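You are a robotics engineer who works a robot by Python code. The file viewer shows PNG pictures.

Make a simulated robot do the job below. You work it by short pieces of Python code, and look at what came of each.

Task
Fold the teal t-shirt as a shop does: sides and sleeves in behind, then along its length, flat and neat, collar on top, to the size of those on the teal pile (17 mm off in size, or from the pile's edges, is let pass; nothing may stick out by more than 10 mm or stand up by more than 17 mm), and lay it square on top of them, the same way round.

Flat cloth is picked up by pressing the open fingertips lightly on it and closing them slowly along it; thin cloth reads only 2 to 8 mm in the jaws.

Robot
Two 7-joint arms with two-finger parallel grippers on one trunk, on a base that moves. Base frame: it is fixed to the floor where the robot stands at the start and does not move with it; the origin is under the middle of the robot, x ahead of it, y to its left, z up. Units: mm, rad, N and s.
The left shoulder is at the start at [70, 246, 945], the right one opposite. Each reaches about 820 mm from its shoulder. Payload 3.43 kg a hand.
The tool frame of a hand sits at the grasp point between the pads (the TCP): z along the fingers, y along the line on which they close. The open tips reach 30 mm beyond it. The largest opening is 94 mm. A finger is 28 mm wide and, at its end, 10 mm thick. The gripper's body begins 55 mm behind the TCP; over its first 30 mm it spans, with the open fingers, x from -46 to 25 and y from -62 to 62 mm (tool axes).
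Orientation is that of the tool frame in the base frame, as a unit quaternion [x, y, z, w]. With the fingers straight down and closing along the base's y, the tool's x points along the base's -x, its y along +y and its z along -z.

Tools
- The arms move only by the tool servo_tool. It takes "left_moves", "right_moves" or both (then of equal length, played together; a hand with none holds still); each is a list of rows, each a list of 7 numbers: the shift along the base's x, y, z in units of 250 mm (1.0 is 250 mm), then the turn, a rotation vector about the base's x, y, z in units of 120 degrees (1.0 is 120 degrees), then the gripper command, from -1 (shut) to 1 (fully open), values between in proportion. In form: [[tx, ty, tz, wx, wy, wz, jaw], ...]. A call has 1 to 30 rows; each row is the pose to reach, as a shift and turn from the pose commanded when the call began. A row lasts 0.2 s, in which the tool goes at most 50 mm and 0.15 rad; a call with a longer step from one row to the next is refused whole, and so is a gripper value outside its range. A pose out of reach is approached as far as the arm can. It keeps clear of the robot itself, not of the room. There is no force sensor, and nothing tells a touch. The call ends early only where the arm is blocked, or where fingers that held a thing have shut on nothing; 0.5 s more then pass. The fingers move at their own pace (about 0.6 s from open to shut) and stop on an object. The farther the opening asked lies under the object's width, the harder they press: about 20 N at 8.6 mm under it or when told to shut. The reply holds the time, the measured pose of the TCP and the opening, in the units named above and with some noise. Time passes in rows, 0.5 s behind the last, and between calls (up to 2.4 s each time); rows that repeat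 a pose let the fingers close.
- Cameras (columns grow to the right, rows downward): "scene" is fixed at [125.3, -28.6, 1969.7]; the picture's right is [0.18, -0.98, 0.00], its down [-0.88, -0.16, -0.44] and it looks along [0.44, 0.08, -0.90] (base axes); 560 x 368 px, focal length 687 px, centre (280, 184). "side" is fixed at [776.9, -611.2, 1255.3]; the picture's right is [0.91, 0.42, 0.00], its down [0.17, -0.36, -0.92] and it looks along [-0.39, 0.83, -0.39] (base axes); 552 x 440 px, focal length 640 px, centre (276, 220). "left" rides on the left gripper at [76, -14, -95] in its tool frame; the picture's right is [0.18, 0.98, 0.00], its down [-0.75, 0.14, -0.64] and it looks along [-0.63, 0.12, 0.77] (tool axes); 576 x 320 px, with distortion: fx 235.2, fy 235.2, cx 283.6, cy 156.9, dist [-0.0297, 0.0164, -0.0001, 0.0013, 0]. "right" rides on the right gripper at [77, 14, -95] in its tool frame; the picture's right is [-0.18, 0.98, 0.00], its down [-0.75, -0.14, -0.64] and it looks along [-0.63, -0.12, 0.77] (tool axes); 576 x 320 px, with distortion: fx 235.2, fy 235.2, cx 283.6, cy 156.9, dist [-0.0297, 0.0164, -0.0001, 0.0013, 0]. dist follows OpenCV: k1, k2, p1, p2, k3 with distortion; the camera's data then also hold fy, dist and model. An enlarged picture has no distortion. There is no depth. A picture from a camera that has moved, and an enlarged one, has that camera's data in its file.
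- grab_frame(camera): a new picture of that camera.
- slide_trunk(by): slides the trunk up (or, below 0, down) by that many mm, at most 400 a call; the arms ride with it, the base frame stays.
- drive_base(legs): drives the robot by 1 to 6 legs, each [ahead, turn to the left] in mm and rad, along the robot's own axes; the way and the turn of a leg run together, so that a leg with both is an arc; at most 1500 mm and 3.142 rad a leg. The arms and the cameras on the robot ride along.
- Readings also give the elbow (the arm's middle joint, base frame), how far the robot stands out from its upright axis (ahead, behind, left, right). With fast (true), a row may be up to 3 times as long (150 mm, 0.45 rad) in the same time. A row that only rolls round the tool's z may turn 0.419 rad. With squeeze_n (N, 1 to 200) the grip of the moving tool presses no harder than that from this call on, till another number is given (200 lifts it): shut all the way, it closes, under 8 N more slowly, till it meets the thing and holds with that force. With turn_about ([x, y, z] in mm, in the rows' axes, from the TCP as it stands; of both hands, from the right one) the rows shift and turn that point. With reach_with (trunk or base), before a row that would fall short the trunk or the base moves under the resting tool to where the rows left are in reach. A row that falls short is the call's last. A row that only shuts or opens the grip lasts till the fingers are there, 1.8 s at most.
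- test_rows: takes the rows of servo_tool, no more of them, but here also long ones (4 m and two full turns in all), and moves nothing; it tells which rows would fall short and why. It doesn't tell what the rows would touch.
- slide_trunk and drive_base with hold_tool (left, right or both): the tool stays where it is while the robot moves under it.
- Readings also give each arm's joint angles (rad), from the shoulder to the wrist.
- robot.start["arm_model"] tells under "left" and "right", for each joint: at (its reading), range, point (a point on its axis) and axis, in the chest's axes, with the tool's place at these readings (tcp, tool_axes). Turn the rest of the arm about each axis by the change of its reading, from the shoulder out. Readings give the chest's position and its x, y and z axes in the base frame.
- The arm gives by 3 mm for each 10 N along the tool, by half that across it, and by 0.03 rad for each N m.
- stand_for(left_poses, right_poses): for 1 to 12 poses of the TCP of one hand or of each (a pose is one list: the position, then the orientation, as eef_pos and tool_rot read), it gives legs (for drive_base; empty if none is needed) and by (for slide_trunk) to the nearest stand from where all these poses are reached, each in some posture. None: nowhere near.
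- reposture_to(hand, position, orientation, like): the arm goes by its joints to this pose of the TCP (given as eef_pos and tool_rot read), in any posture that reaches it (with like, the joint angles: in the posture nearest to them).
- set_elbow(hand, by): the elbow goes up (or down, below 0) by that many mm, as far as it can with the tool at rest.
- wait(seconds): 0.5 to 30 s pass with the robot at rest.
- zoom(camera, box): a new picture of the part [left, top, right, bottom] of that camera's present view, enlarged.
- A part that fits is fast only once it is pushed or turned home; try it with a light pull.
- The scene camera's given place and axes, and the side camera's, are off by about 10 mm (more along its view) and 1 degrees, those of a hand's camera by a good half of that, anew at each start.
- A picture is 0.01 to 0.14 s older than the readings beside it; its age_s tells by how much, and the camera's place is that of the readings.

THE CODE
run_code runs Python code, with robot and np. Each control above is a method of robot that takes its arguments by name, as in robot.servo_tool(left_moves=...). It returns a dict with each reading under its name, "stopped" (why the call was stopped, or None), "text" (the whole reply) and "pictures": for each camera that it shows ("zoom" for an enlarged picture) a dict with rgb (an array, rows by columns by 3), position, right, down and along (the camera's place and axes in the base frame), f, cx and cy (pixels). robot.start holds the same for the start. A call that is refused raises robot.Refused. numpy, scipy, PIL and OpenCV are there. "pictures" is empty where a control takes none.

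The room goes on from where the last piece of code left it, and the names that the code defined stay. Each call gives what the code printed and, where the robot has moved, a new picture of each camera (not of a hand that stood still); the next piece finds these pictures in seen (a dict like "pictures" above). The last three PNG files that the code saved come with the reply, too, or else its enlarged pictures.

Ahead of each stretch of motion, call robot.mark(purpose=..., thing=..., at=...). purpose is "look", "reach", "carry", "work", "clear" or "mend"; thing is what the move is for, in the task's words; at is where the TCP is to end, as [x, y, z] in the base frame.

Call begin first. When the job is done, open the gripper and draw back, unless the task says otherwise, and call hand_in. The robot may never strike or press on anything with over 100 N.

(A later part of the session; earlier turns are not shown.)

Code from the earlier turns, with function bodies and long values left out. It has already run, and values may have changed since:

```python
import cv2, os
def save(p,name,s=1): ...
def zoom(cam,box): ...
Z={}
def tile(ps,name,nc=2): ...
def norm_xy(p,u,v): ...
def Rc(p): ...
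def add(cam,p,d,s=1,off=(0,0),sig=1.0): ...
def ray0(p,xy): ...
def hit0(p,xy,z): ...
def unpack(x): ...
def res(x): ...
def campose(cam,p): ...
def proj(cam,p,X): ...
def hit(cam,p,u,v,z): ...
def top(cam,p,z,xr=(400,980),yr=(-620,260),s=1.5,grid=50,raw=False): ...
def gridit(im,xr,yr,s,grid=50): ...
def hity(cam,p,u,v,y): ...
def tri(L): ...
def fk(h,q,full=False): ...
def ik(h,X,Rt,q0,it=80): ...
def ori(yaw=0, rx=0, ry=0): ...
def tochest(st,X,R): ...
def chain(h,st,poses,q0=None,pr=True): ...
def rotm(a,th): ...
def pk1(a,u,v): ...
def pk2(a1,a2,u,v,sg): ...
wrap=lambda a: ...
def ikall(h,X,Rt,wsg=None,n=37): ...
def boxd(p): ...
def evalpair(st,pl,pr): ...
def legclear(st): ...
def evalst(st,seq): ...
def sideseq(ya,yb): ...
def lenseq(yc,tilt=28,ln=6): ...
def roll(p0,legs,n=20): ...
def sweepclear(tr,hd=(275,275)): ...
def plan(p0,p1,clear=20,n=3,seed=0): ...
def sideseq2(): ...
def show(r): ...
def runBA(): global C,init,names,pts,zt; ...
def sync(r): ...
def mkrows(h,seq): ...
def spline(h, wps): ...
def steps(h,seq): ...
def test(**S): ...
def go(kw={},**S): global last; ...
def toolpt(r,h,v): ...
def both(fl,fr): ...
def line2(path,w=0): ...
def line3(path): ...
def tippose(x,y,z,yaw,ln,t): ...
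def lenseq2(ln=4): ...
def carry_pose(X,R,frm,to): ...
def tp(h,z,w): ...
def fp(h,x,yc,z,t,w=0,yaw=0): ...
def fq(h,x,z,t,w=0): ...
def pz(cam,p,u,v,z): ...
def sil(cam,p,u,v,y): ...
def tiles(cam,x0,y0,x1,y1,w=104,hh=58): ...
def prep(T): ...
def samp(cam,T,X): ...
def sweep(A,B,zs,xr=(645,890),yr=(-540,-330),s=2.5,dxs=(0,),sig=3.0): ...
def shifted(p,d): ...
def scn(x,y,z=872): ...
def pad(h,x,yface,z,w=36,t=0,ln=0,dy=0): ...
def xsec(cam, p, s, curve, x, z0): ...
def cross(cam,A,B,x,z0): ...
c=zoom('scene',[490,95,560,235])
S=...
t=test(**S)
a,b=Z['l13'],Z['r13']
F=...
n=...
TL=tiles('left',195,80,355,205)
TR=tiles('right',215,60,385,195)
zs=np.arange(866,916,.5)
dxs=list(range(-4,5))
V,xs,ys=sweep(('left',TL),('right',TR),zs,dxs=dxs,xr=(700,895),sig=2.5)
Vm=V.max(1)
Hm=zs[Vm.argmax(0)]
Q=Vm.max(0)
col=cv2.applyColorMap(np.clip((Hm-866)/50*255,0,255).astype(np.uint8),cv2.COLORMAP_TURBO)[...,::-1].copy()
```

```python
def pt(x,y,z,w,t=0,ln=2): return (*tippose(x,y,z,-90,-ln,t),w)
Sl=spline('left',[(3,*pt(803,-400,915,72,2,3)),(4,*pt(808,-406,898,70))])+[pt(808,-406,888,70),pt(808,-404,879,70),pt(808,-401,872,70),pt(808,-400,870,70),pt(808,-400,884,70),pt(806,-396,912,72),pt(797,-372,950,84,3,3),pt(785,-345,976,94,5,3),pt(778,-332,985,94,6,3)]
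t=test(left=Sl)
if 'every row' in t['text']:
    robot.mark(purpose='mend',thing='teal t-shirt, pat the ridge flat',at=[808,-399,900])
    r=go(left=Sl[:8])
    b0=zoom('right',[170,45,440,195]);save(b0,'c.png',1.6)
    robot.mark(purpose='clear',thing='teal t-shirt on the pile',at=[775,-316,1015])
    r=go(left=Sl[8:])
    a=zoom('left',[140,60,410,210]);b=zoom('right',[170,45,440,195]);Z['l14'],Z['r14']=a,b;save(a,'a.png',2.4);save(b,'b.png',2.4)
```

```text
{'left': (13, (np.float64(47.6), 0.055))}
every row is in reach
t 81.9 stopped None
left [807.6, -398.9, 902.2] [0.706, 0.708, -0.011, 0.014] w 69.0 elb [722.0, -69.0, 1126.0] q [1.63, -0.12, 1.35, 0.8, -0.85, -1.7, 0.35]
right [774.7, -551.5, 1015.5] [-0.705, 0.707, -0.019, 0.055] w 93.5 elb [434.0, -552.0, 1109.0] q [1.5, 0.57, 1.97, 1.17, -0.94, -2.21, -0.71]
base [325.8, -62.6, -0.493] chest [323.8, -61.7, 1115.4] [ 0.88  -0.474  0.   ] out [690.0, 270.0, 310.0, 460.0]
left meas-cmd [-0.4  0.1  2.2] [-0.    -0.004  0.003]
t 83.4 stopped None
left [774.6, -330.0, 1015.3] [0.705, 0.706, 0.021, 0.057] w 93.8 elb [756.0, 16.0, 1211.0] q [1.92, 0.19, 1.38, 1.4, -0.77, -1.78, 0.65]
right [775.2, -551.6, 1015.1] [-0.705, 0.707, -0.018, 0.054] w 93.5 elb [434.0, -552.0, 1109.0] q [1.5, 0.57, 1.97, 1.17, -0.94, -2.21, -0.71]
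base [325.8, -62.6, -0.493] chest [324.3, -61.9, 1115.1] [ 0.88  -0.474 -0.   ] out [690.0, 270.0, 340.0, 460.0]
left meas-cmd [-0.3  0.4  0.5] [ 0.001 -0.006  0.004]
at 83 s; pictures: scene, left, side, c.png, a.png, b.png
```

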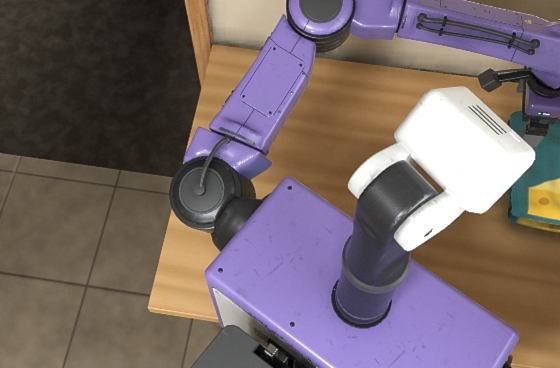

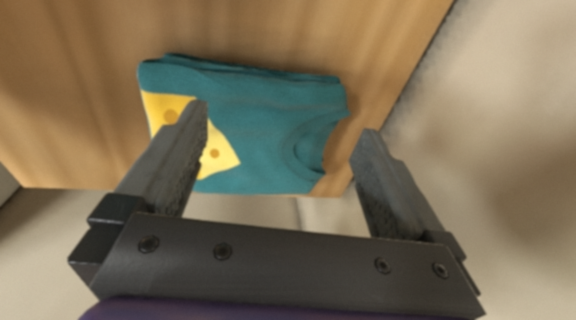

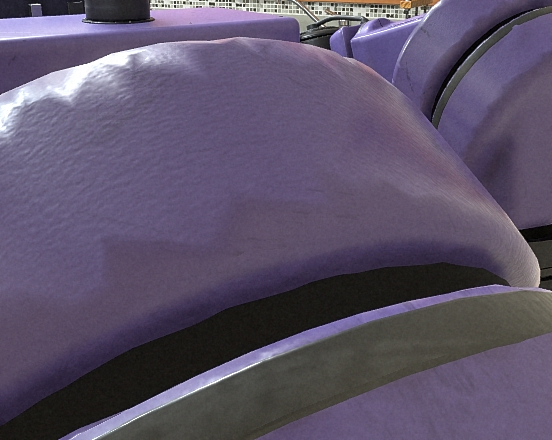

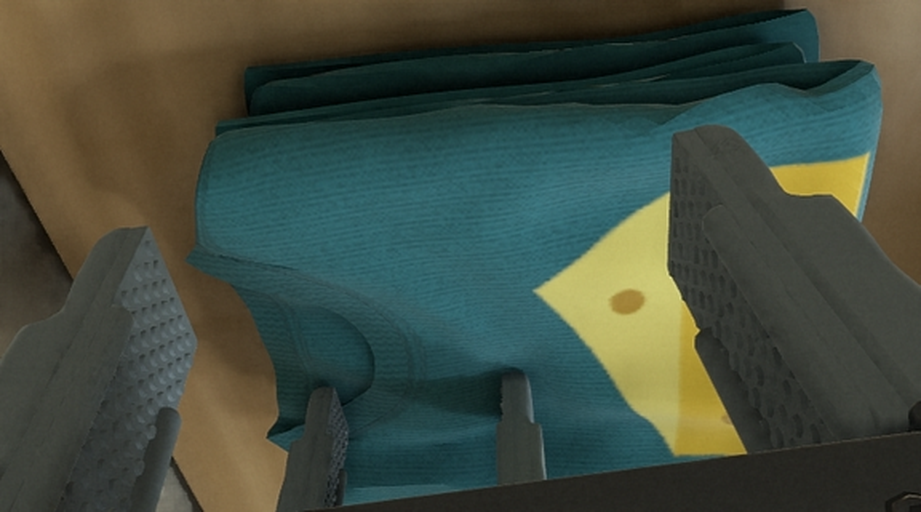

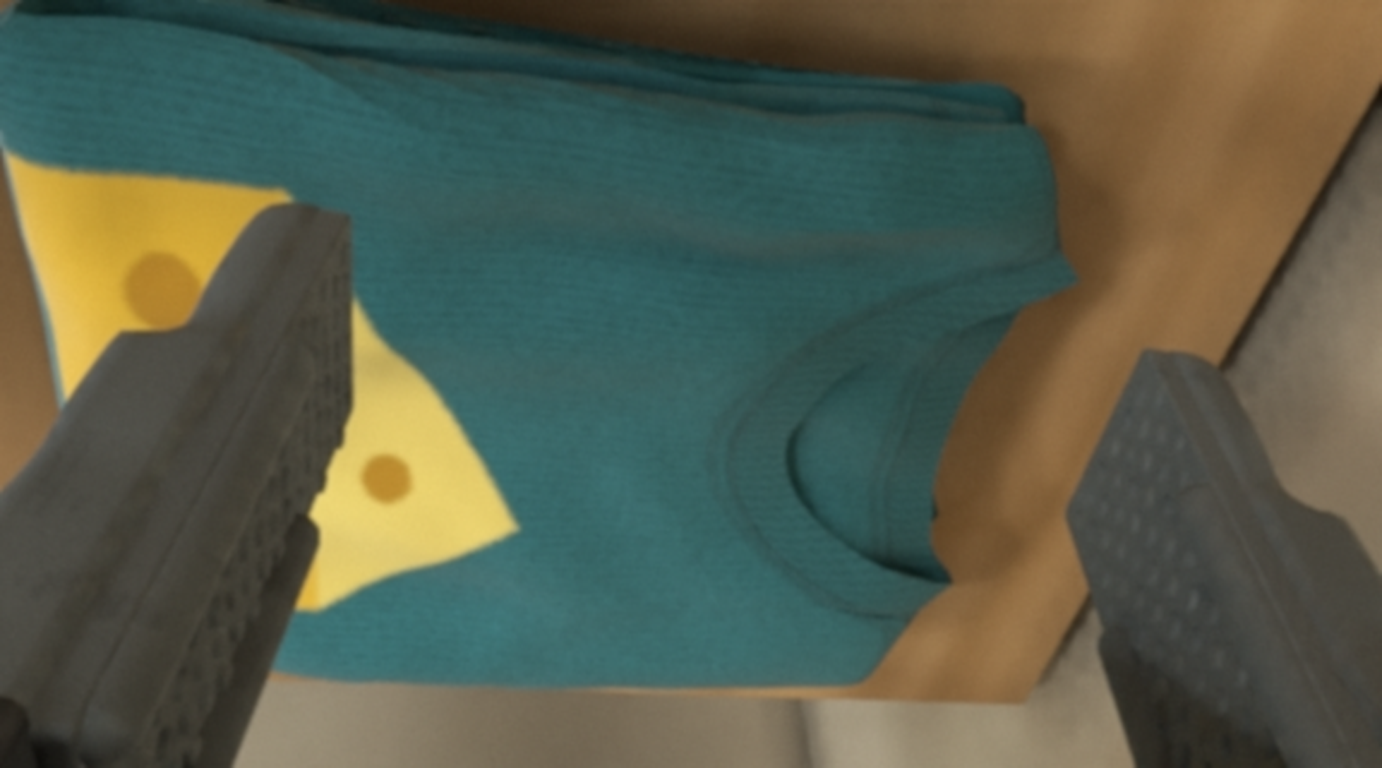

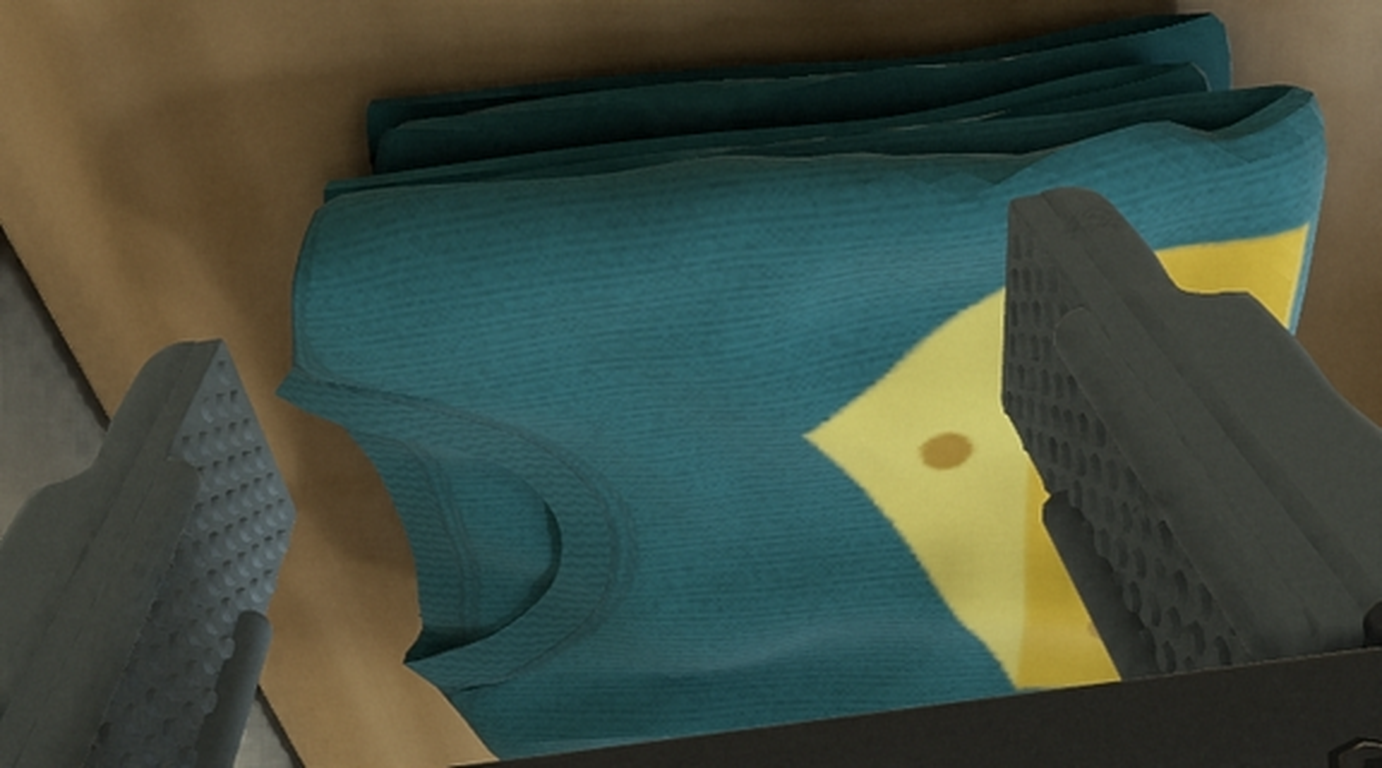

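```python
a=Z['l14'];b=Z['r14']
print('left hem edge',[pz('left',a,u,v,862) for u,v in((450,32),(640,66),(800,91),(1000,101))])
print('left top edge',[pz('left',a,u,v,875) for u,v in((120,17),(380,62),(600,88),(780,113),(900,117),(1025,125))])
print('right top edge',[pz('right',b,u,v,874) for u,v in((1160,123),(1020,155),(850,155),(700,158),(500,184),(345,198))])
F=dict(cAp=((520,528),(804,436)),hT=((386,479),(946,451)),tipL=((1078,281),(403,662)),tipR=((950,583),(276,394)),neckin=((789,462),(561,548)))
for n,(p,q) in F.items():print(n,tri([('left',a,p[0]/2.4,p[1]/2.4),('right',b,q[0]/2.4,q[1]/2.4)]))
c=zoom('scene',[495,160,560,235]);Z['s14']=c;save(c,'c.png',2)
a2=zoom('left',[125,45,245,165]);Z['l14b']=a2;save(a2,'a.png',2)
TL=tiles('left',195,70,355,198);TR=tiles('right',215,60,385,195)
zs=np.arange(868,906,.5);dxs=[-3,-2,-1,0]
V,xs,ys=sweep(('left',TL),('right',TR),zs,dxs=dxs,xr=(700,895),sig=2.5)
Vm=V.max(1);Hm=zs[Vm.argmax(0)];Q=Vm.max(0)
col=cv2.applyColorMap(np.clip((Hm-868)/38*255,0,255).astype(np.uint8),cv2.COLORMAP_TURBO)[...,::-1].copy();col[Q<.45]=0
save(gridit(cv2.resize(col,None,fx=4.2,fy=4.2,interpolation=cv2.INTER_NEAREST),(700,895),(-540,-330),3.5,20),'t.png')
for x in(720,740,770,800,820,845):
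    i=abs(xs-x).argmin();print(x,[(int(ys[j]),round(float(Hm[i,j])))for j in range(15,165,6) if Q[i,j]>.5])
```

```text
left hem edge [[734.0, -345.0], [773.0, -347.0], [807.0, -347.0], [851.0, -343.0]]
left top edge [[677.0, -346.0], [722.0, -348.0], [764.0, -347.0], [801.0, -347.0], [826.0, -344.0], [853.0, -342.0]]
right top edge [[684.0, -523.0], [709.0, -520.0], [742.0, -525.0], [772.0, -529.0], [815.0, -530.0], [849.0, -532.0]]
cAp (array([ 756.7, -462.6,  882.2]), [0.5, 0.5])
hT (array([ 723.8, -451.8,  879.1]), [0.1, 0.1])
tipL (array([ 883.5, -380.9,  867.9]), [0.0, 0.0])
tipR (array([ 884.2, -484.1,  871.9]), [0.1, 0.1])
neckin (array([ 821.2, -433.7,  881.6]), [0.5, 0.5])
720 [(-348, 869), (-362, 870), (-398, 885), (-449, 878), (-456, 880), (-492, 879)]
740 [(-348, 868), (-362, 872), (-405, 872), (-427, 877), (-434, 876), (-477, 882), (-506, 872)]
770 [(-362, 870), (-398, 878), (-405, 872), (-413, 870), (-427, 876), (-434, 876), (-441, 877), (-477, 870), (-485, 886), (-492, 886), (-499, 886), (-506, 886), (-513, 874), (-521, 870)]
800 [(-348, 887), (-362, 869), (-369, 874), (-413, 880), (-420, 878), (-427, 878), (-434, 876), (-441, 876), (-477, 882), (-485, 883), (-492, 884), (-506, 876), (-513, 888)]
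820 [(-362, 870), (-427, 876), (-434, 874), (-463, 877), (-485, 884), (-499, 869), (-506, 886), (-513, 871), (-521, 872)]
845 [(-384, 876), (-391, 878), (-427, 879), (-434, 882), (-441, 868), (-485, 894), (-506, 886), (-513, 877), (-521, 870)]
at 83 s; pictures: c.png, a.png, t.png
```

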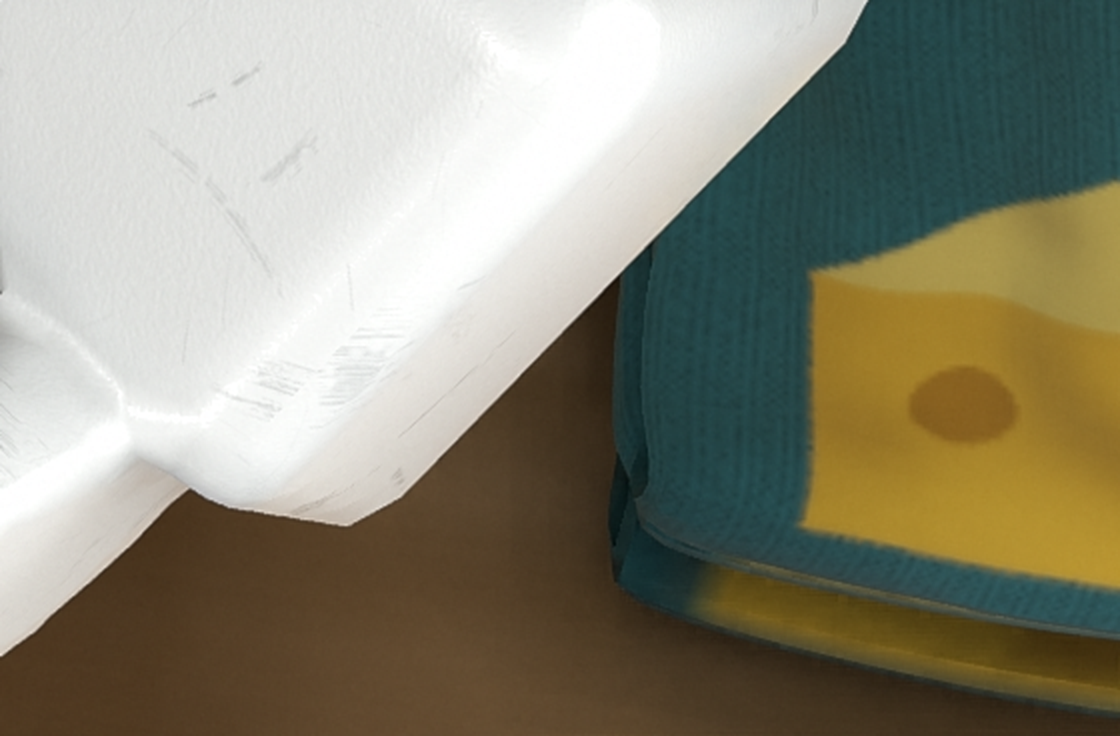

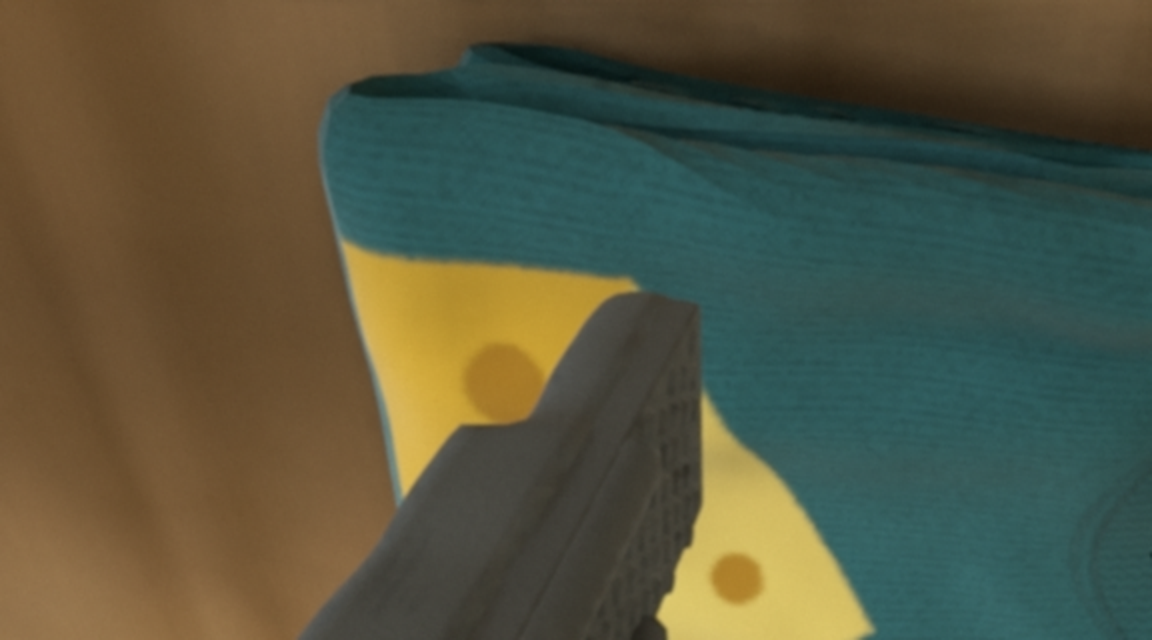

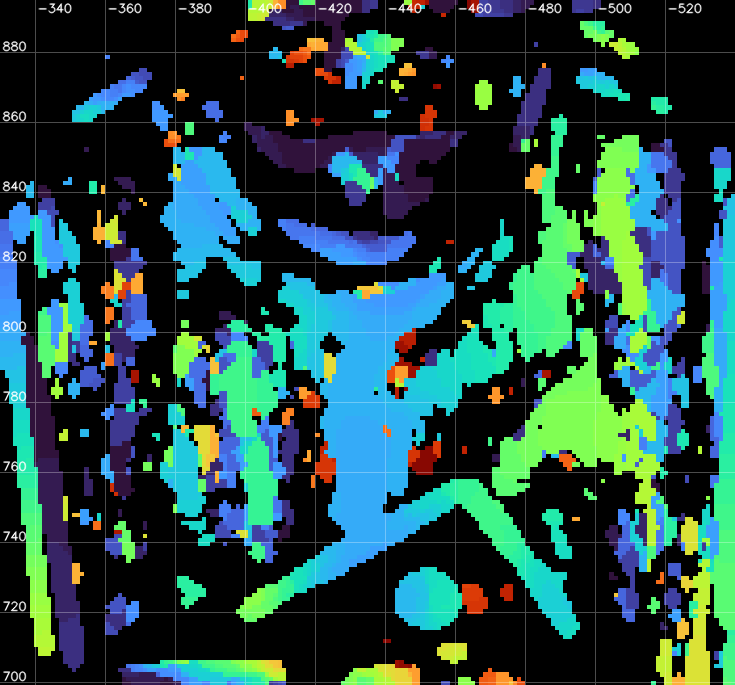

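```python
print('hL',tri([('scene',Z['s14'],963/2,403/2),('left',Z['l14b'],503/2,383/2)]),'cLT',tri([('scene',Z['s14'],808/2,270/2),('left',Z['l14b'],631/2,278/2)]))
print('pile near edge',hit('right',Z['r10'],985/2,520/2,848).round(),hit('right',Z['r10'],997/2,630/2,848).round(),hit('left',Z['l10'],155/2,620/2,848).round())
S=dict(left=spline('left',[(4,*tippose(690,-300,1075,-90,-3,10),94)]),right=spline('right',[(4,*tippose(690,-545,1075,90,3,10),94)]))
t=test(**S)
if 'every row' in t['text']:
    robot.mark(purpose='clear',thing='teal t-shirt on the pile',at=S['left'][-1][0].round().tolist())
    r=go(**S)
    a=zoom('left',[200,40,390,160]);b=zoom('right',[185,25,375,145]);Z['l15'],Z['r15']=a,b
    tile([a,b],'c.png')
    save(np.hstack([top('left',a,873,xr=(630,910),yr=(-555,-320),s=2.6,grid=20),top('right',b,873,xr=(630,910),yr=(-555,-320),s=2.6,grid=20)]),'t.png')
```

```text
hL (array([ 681.5, -396.8,  888.5]), [0.9, 0.9]) cLT (array([ 705.6, -371.8,  884.9]), [0.2, 0.2])
pile near edge [ 665. -493.  848.] [ 663. -470.  848.] [ 661. -406.  848.]
{'left': (4, (np.float64(32.8), 0.017)), 'right': (4, (np.float64(31.8), 0.017))}
every row is in reach
t 84.8 stopped None
left [685.0, -298.0, 1104.3] [0.703, 0.704, 0.045, 0.083] w 93.8 elb [727.0, 39.0, 1279.0] q [2.19, 0.22, 1.45, 1.64, -0.55, -1.9, 0.92]
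right [685.3, -547.1, 1104.7] [-0.704, 0.705, -0.043, 0.078] w 93.5 elb [354.0, -588.0, 1143.0] q [1.66, 0.87, 1.96, 1.55, -0.63, -2.35, -0.48]
base [325.7, -62.6, -0.493] chest [324.6, -61.9, 1113.1] [ 0.88  -0.474 -0.001] out [610.0, 270.0, 340.0, 520.0]
left meas-cmd [ 0.2  0.4 -0.2] [-0.002 -0.007  0.006]
right meas-cmd [ 0.5 -0.5  0.2] [-0.002  0.003 -0.006]
tile 576 320
at 85 s; pictures: scene, right, left, side, c.png, t.png
```

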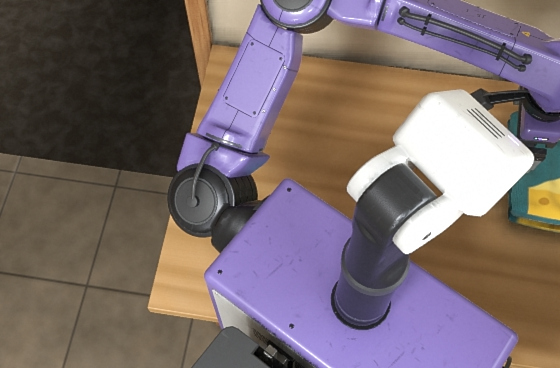

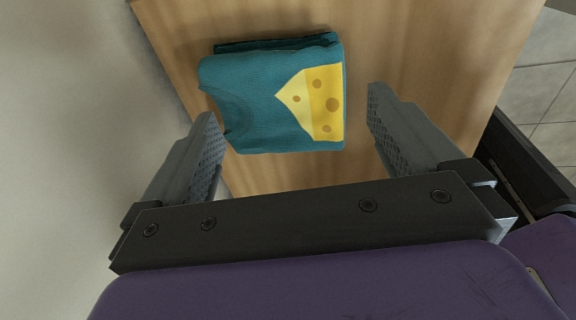

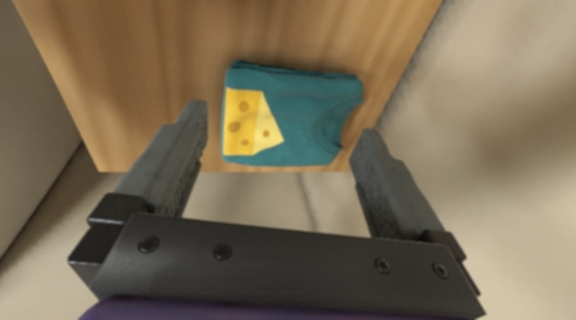

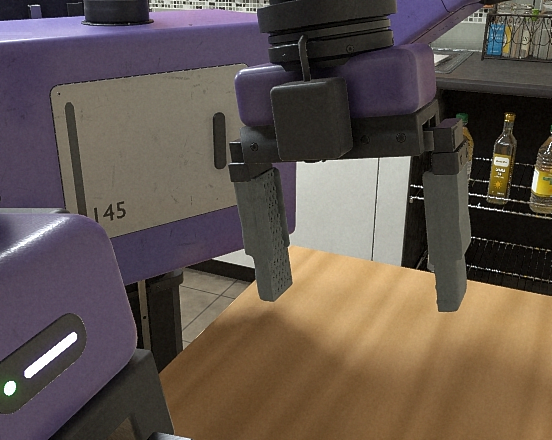

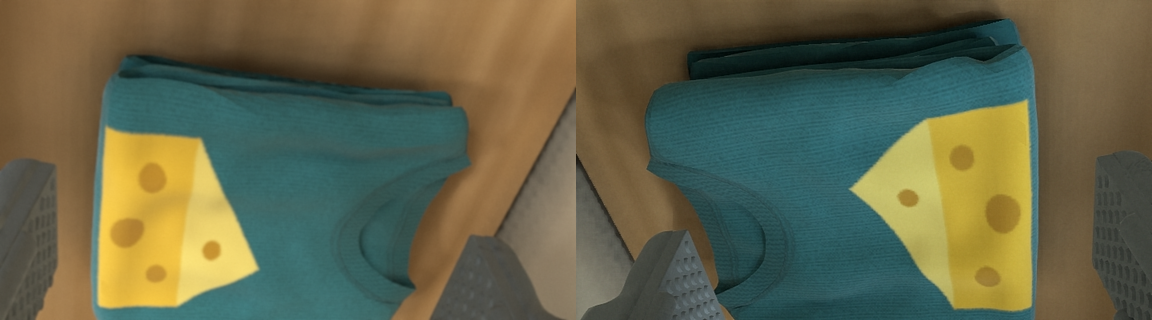

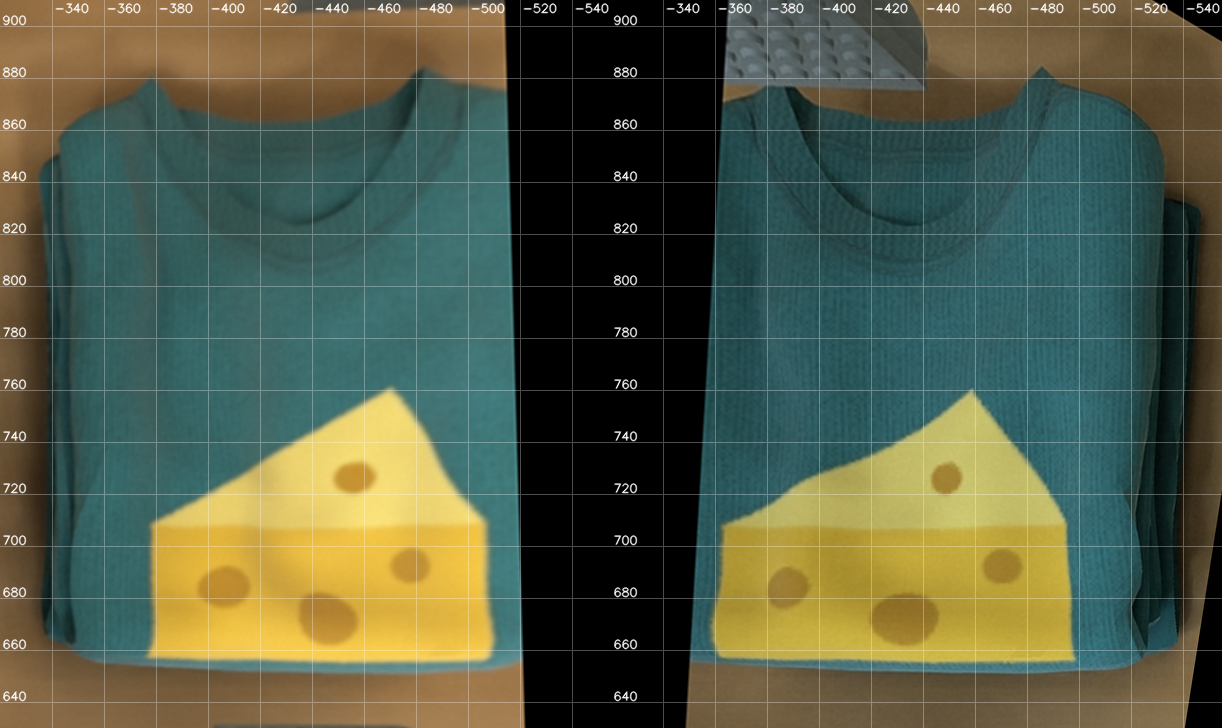

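```python
TS=[zoom('scene',[505,165,560,225])]
TL=tiles('left',215,75,320,160);TR=tiles('right',255,50,360,150)
zs=np.arange(870,900,.5)
V,xs,ys=sweep(('left',TL),('right',TR),zs,dxs=[-2,-1,0,1],xr=(645,745),yr=(-530,-340),sig=2.5)
Vm=V.max(1);Hm=zs[Vm.argmax(0)];Q=Vm.max(0)
V2,_,_=sweep(('left',TL),('scene',TS),zs,dxs=[0],xr=(645,745),yr=(-530,-340),sig=2.0)
H2=zs[V2[:,0].argmax(0)];Q2=V2[:,0].max(0)
for x in(657,670,682,694,707,720):
    i=abs(xs-x).argmin();print(x,'LR',[(int(ys[j]),round(float(Hm[i,j])))for j in range(20,140,6) if Q[i,j]>.6]);print('    LS',[(int(ys[j]),round(float(H2[i,j])))for j in range(20,75,5) if Q2[i,j]>.6])
```

```text
657 LR [(-378, 880), (-385, 873), (-393, 870), (-400, 873), (-407, 872), (-414, 874), (-421, 878), (-429, 884), (-436, 884), (-443, 882), (-450, 872), (-457, 870), (-465, 878), (-472, 871), (-479, 881), (-486, 878), (-493, 881), (-501, 880)]
    LS [(-376, 881), (-382, 880), (-388, 880), (-394, 879), (-400, 878), (-406, 878), (-412, 877), (-418, 876)]
670 LR [(-371, 888), (-429, 884), (-450, 882), (-472, 886), (-479, 883), (-501, 882)]
    LS [(-364, 886), (-370, 886), (-424, 888)]
682 LR [(-364, 900), (-371, 886), (-407, 888), (-436, 880), (-443, 878), (-501, 881)]
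    LS [(-364, 884), (-370, 885), (-376, 881), (-388, 884), (-394, 880), (-406, 886)]
694 LR [(-364, 900), (-371, 885), (-436, 878), (-465, 878), (-472, 878), (-479, 878), (-501, 882)]
    LS [(-364, 884), (-370, 885), (-376, 880), (-412, 883)]
707 LR [(-371, 884), (-378, 883), (-385, 882), (-393, 875), (-400, 871), (-407, 876), (-414, 876), (-421, 874), (-429, 870), (-436, 870), (-443, 870), (-450, 870), (-457, 874), (-465, 872), (-472, 873), (-479, 878), (-486, 878), (-493, 881), (-501, 891)]
    LS [(-376, 882), (-382, 881), (-388, 880), (-394, 882), (-400, 884), (-406, 883), (-412, 880), (-418, 878)]
720 LR [(-393, 882), (-400, 884), (-450, 878), (-457, 880), (-493, 878)]
    LS [(-370, 884), (-376, 881), (-382, 880), (-394, 881), (-400, 882)]
at 85 s; pictures: 281_zoom.png, 282_zoom.png, 283_zoom.png
```

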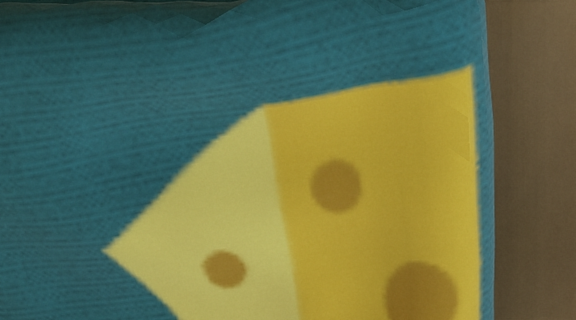

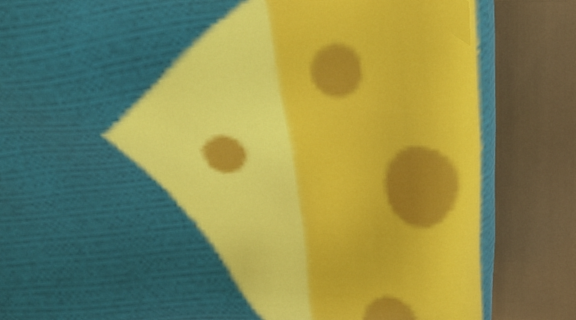

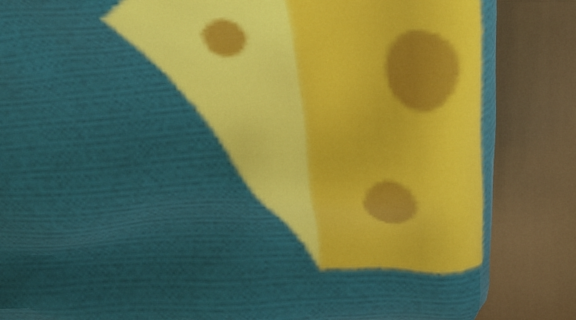

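Request:
hand_in()

```text
Handed in.
```

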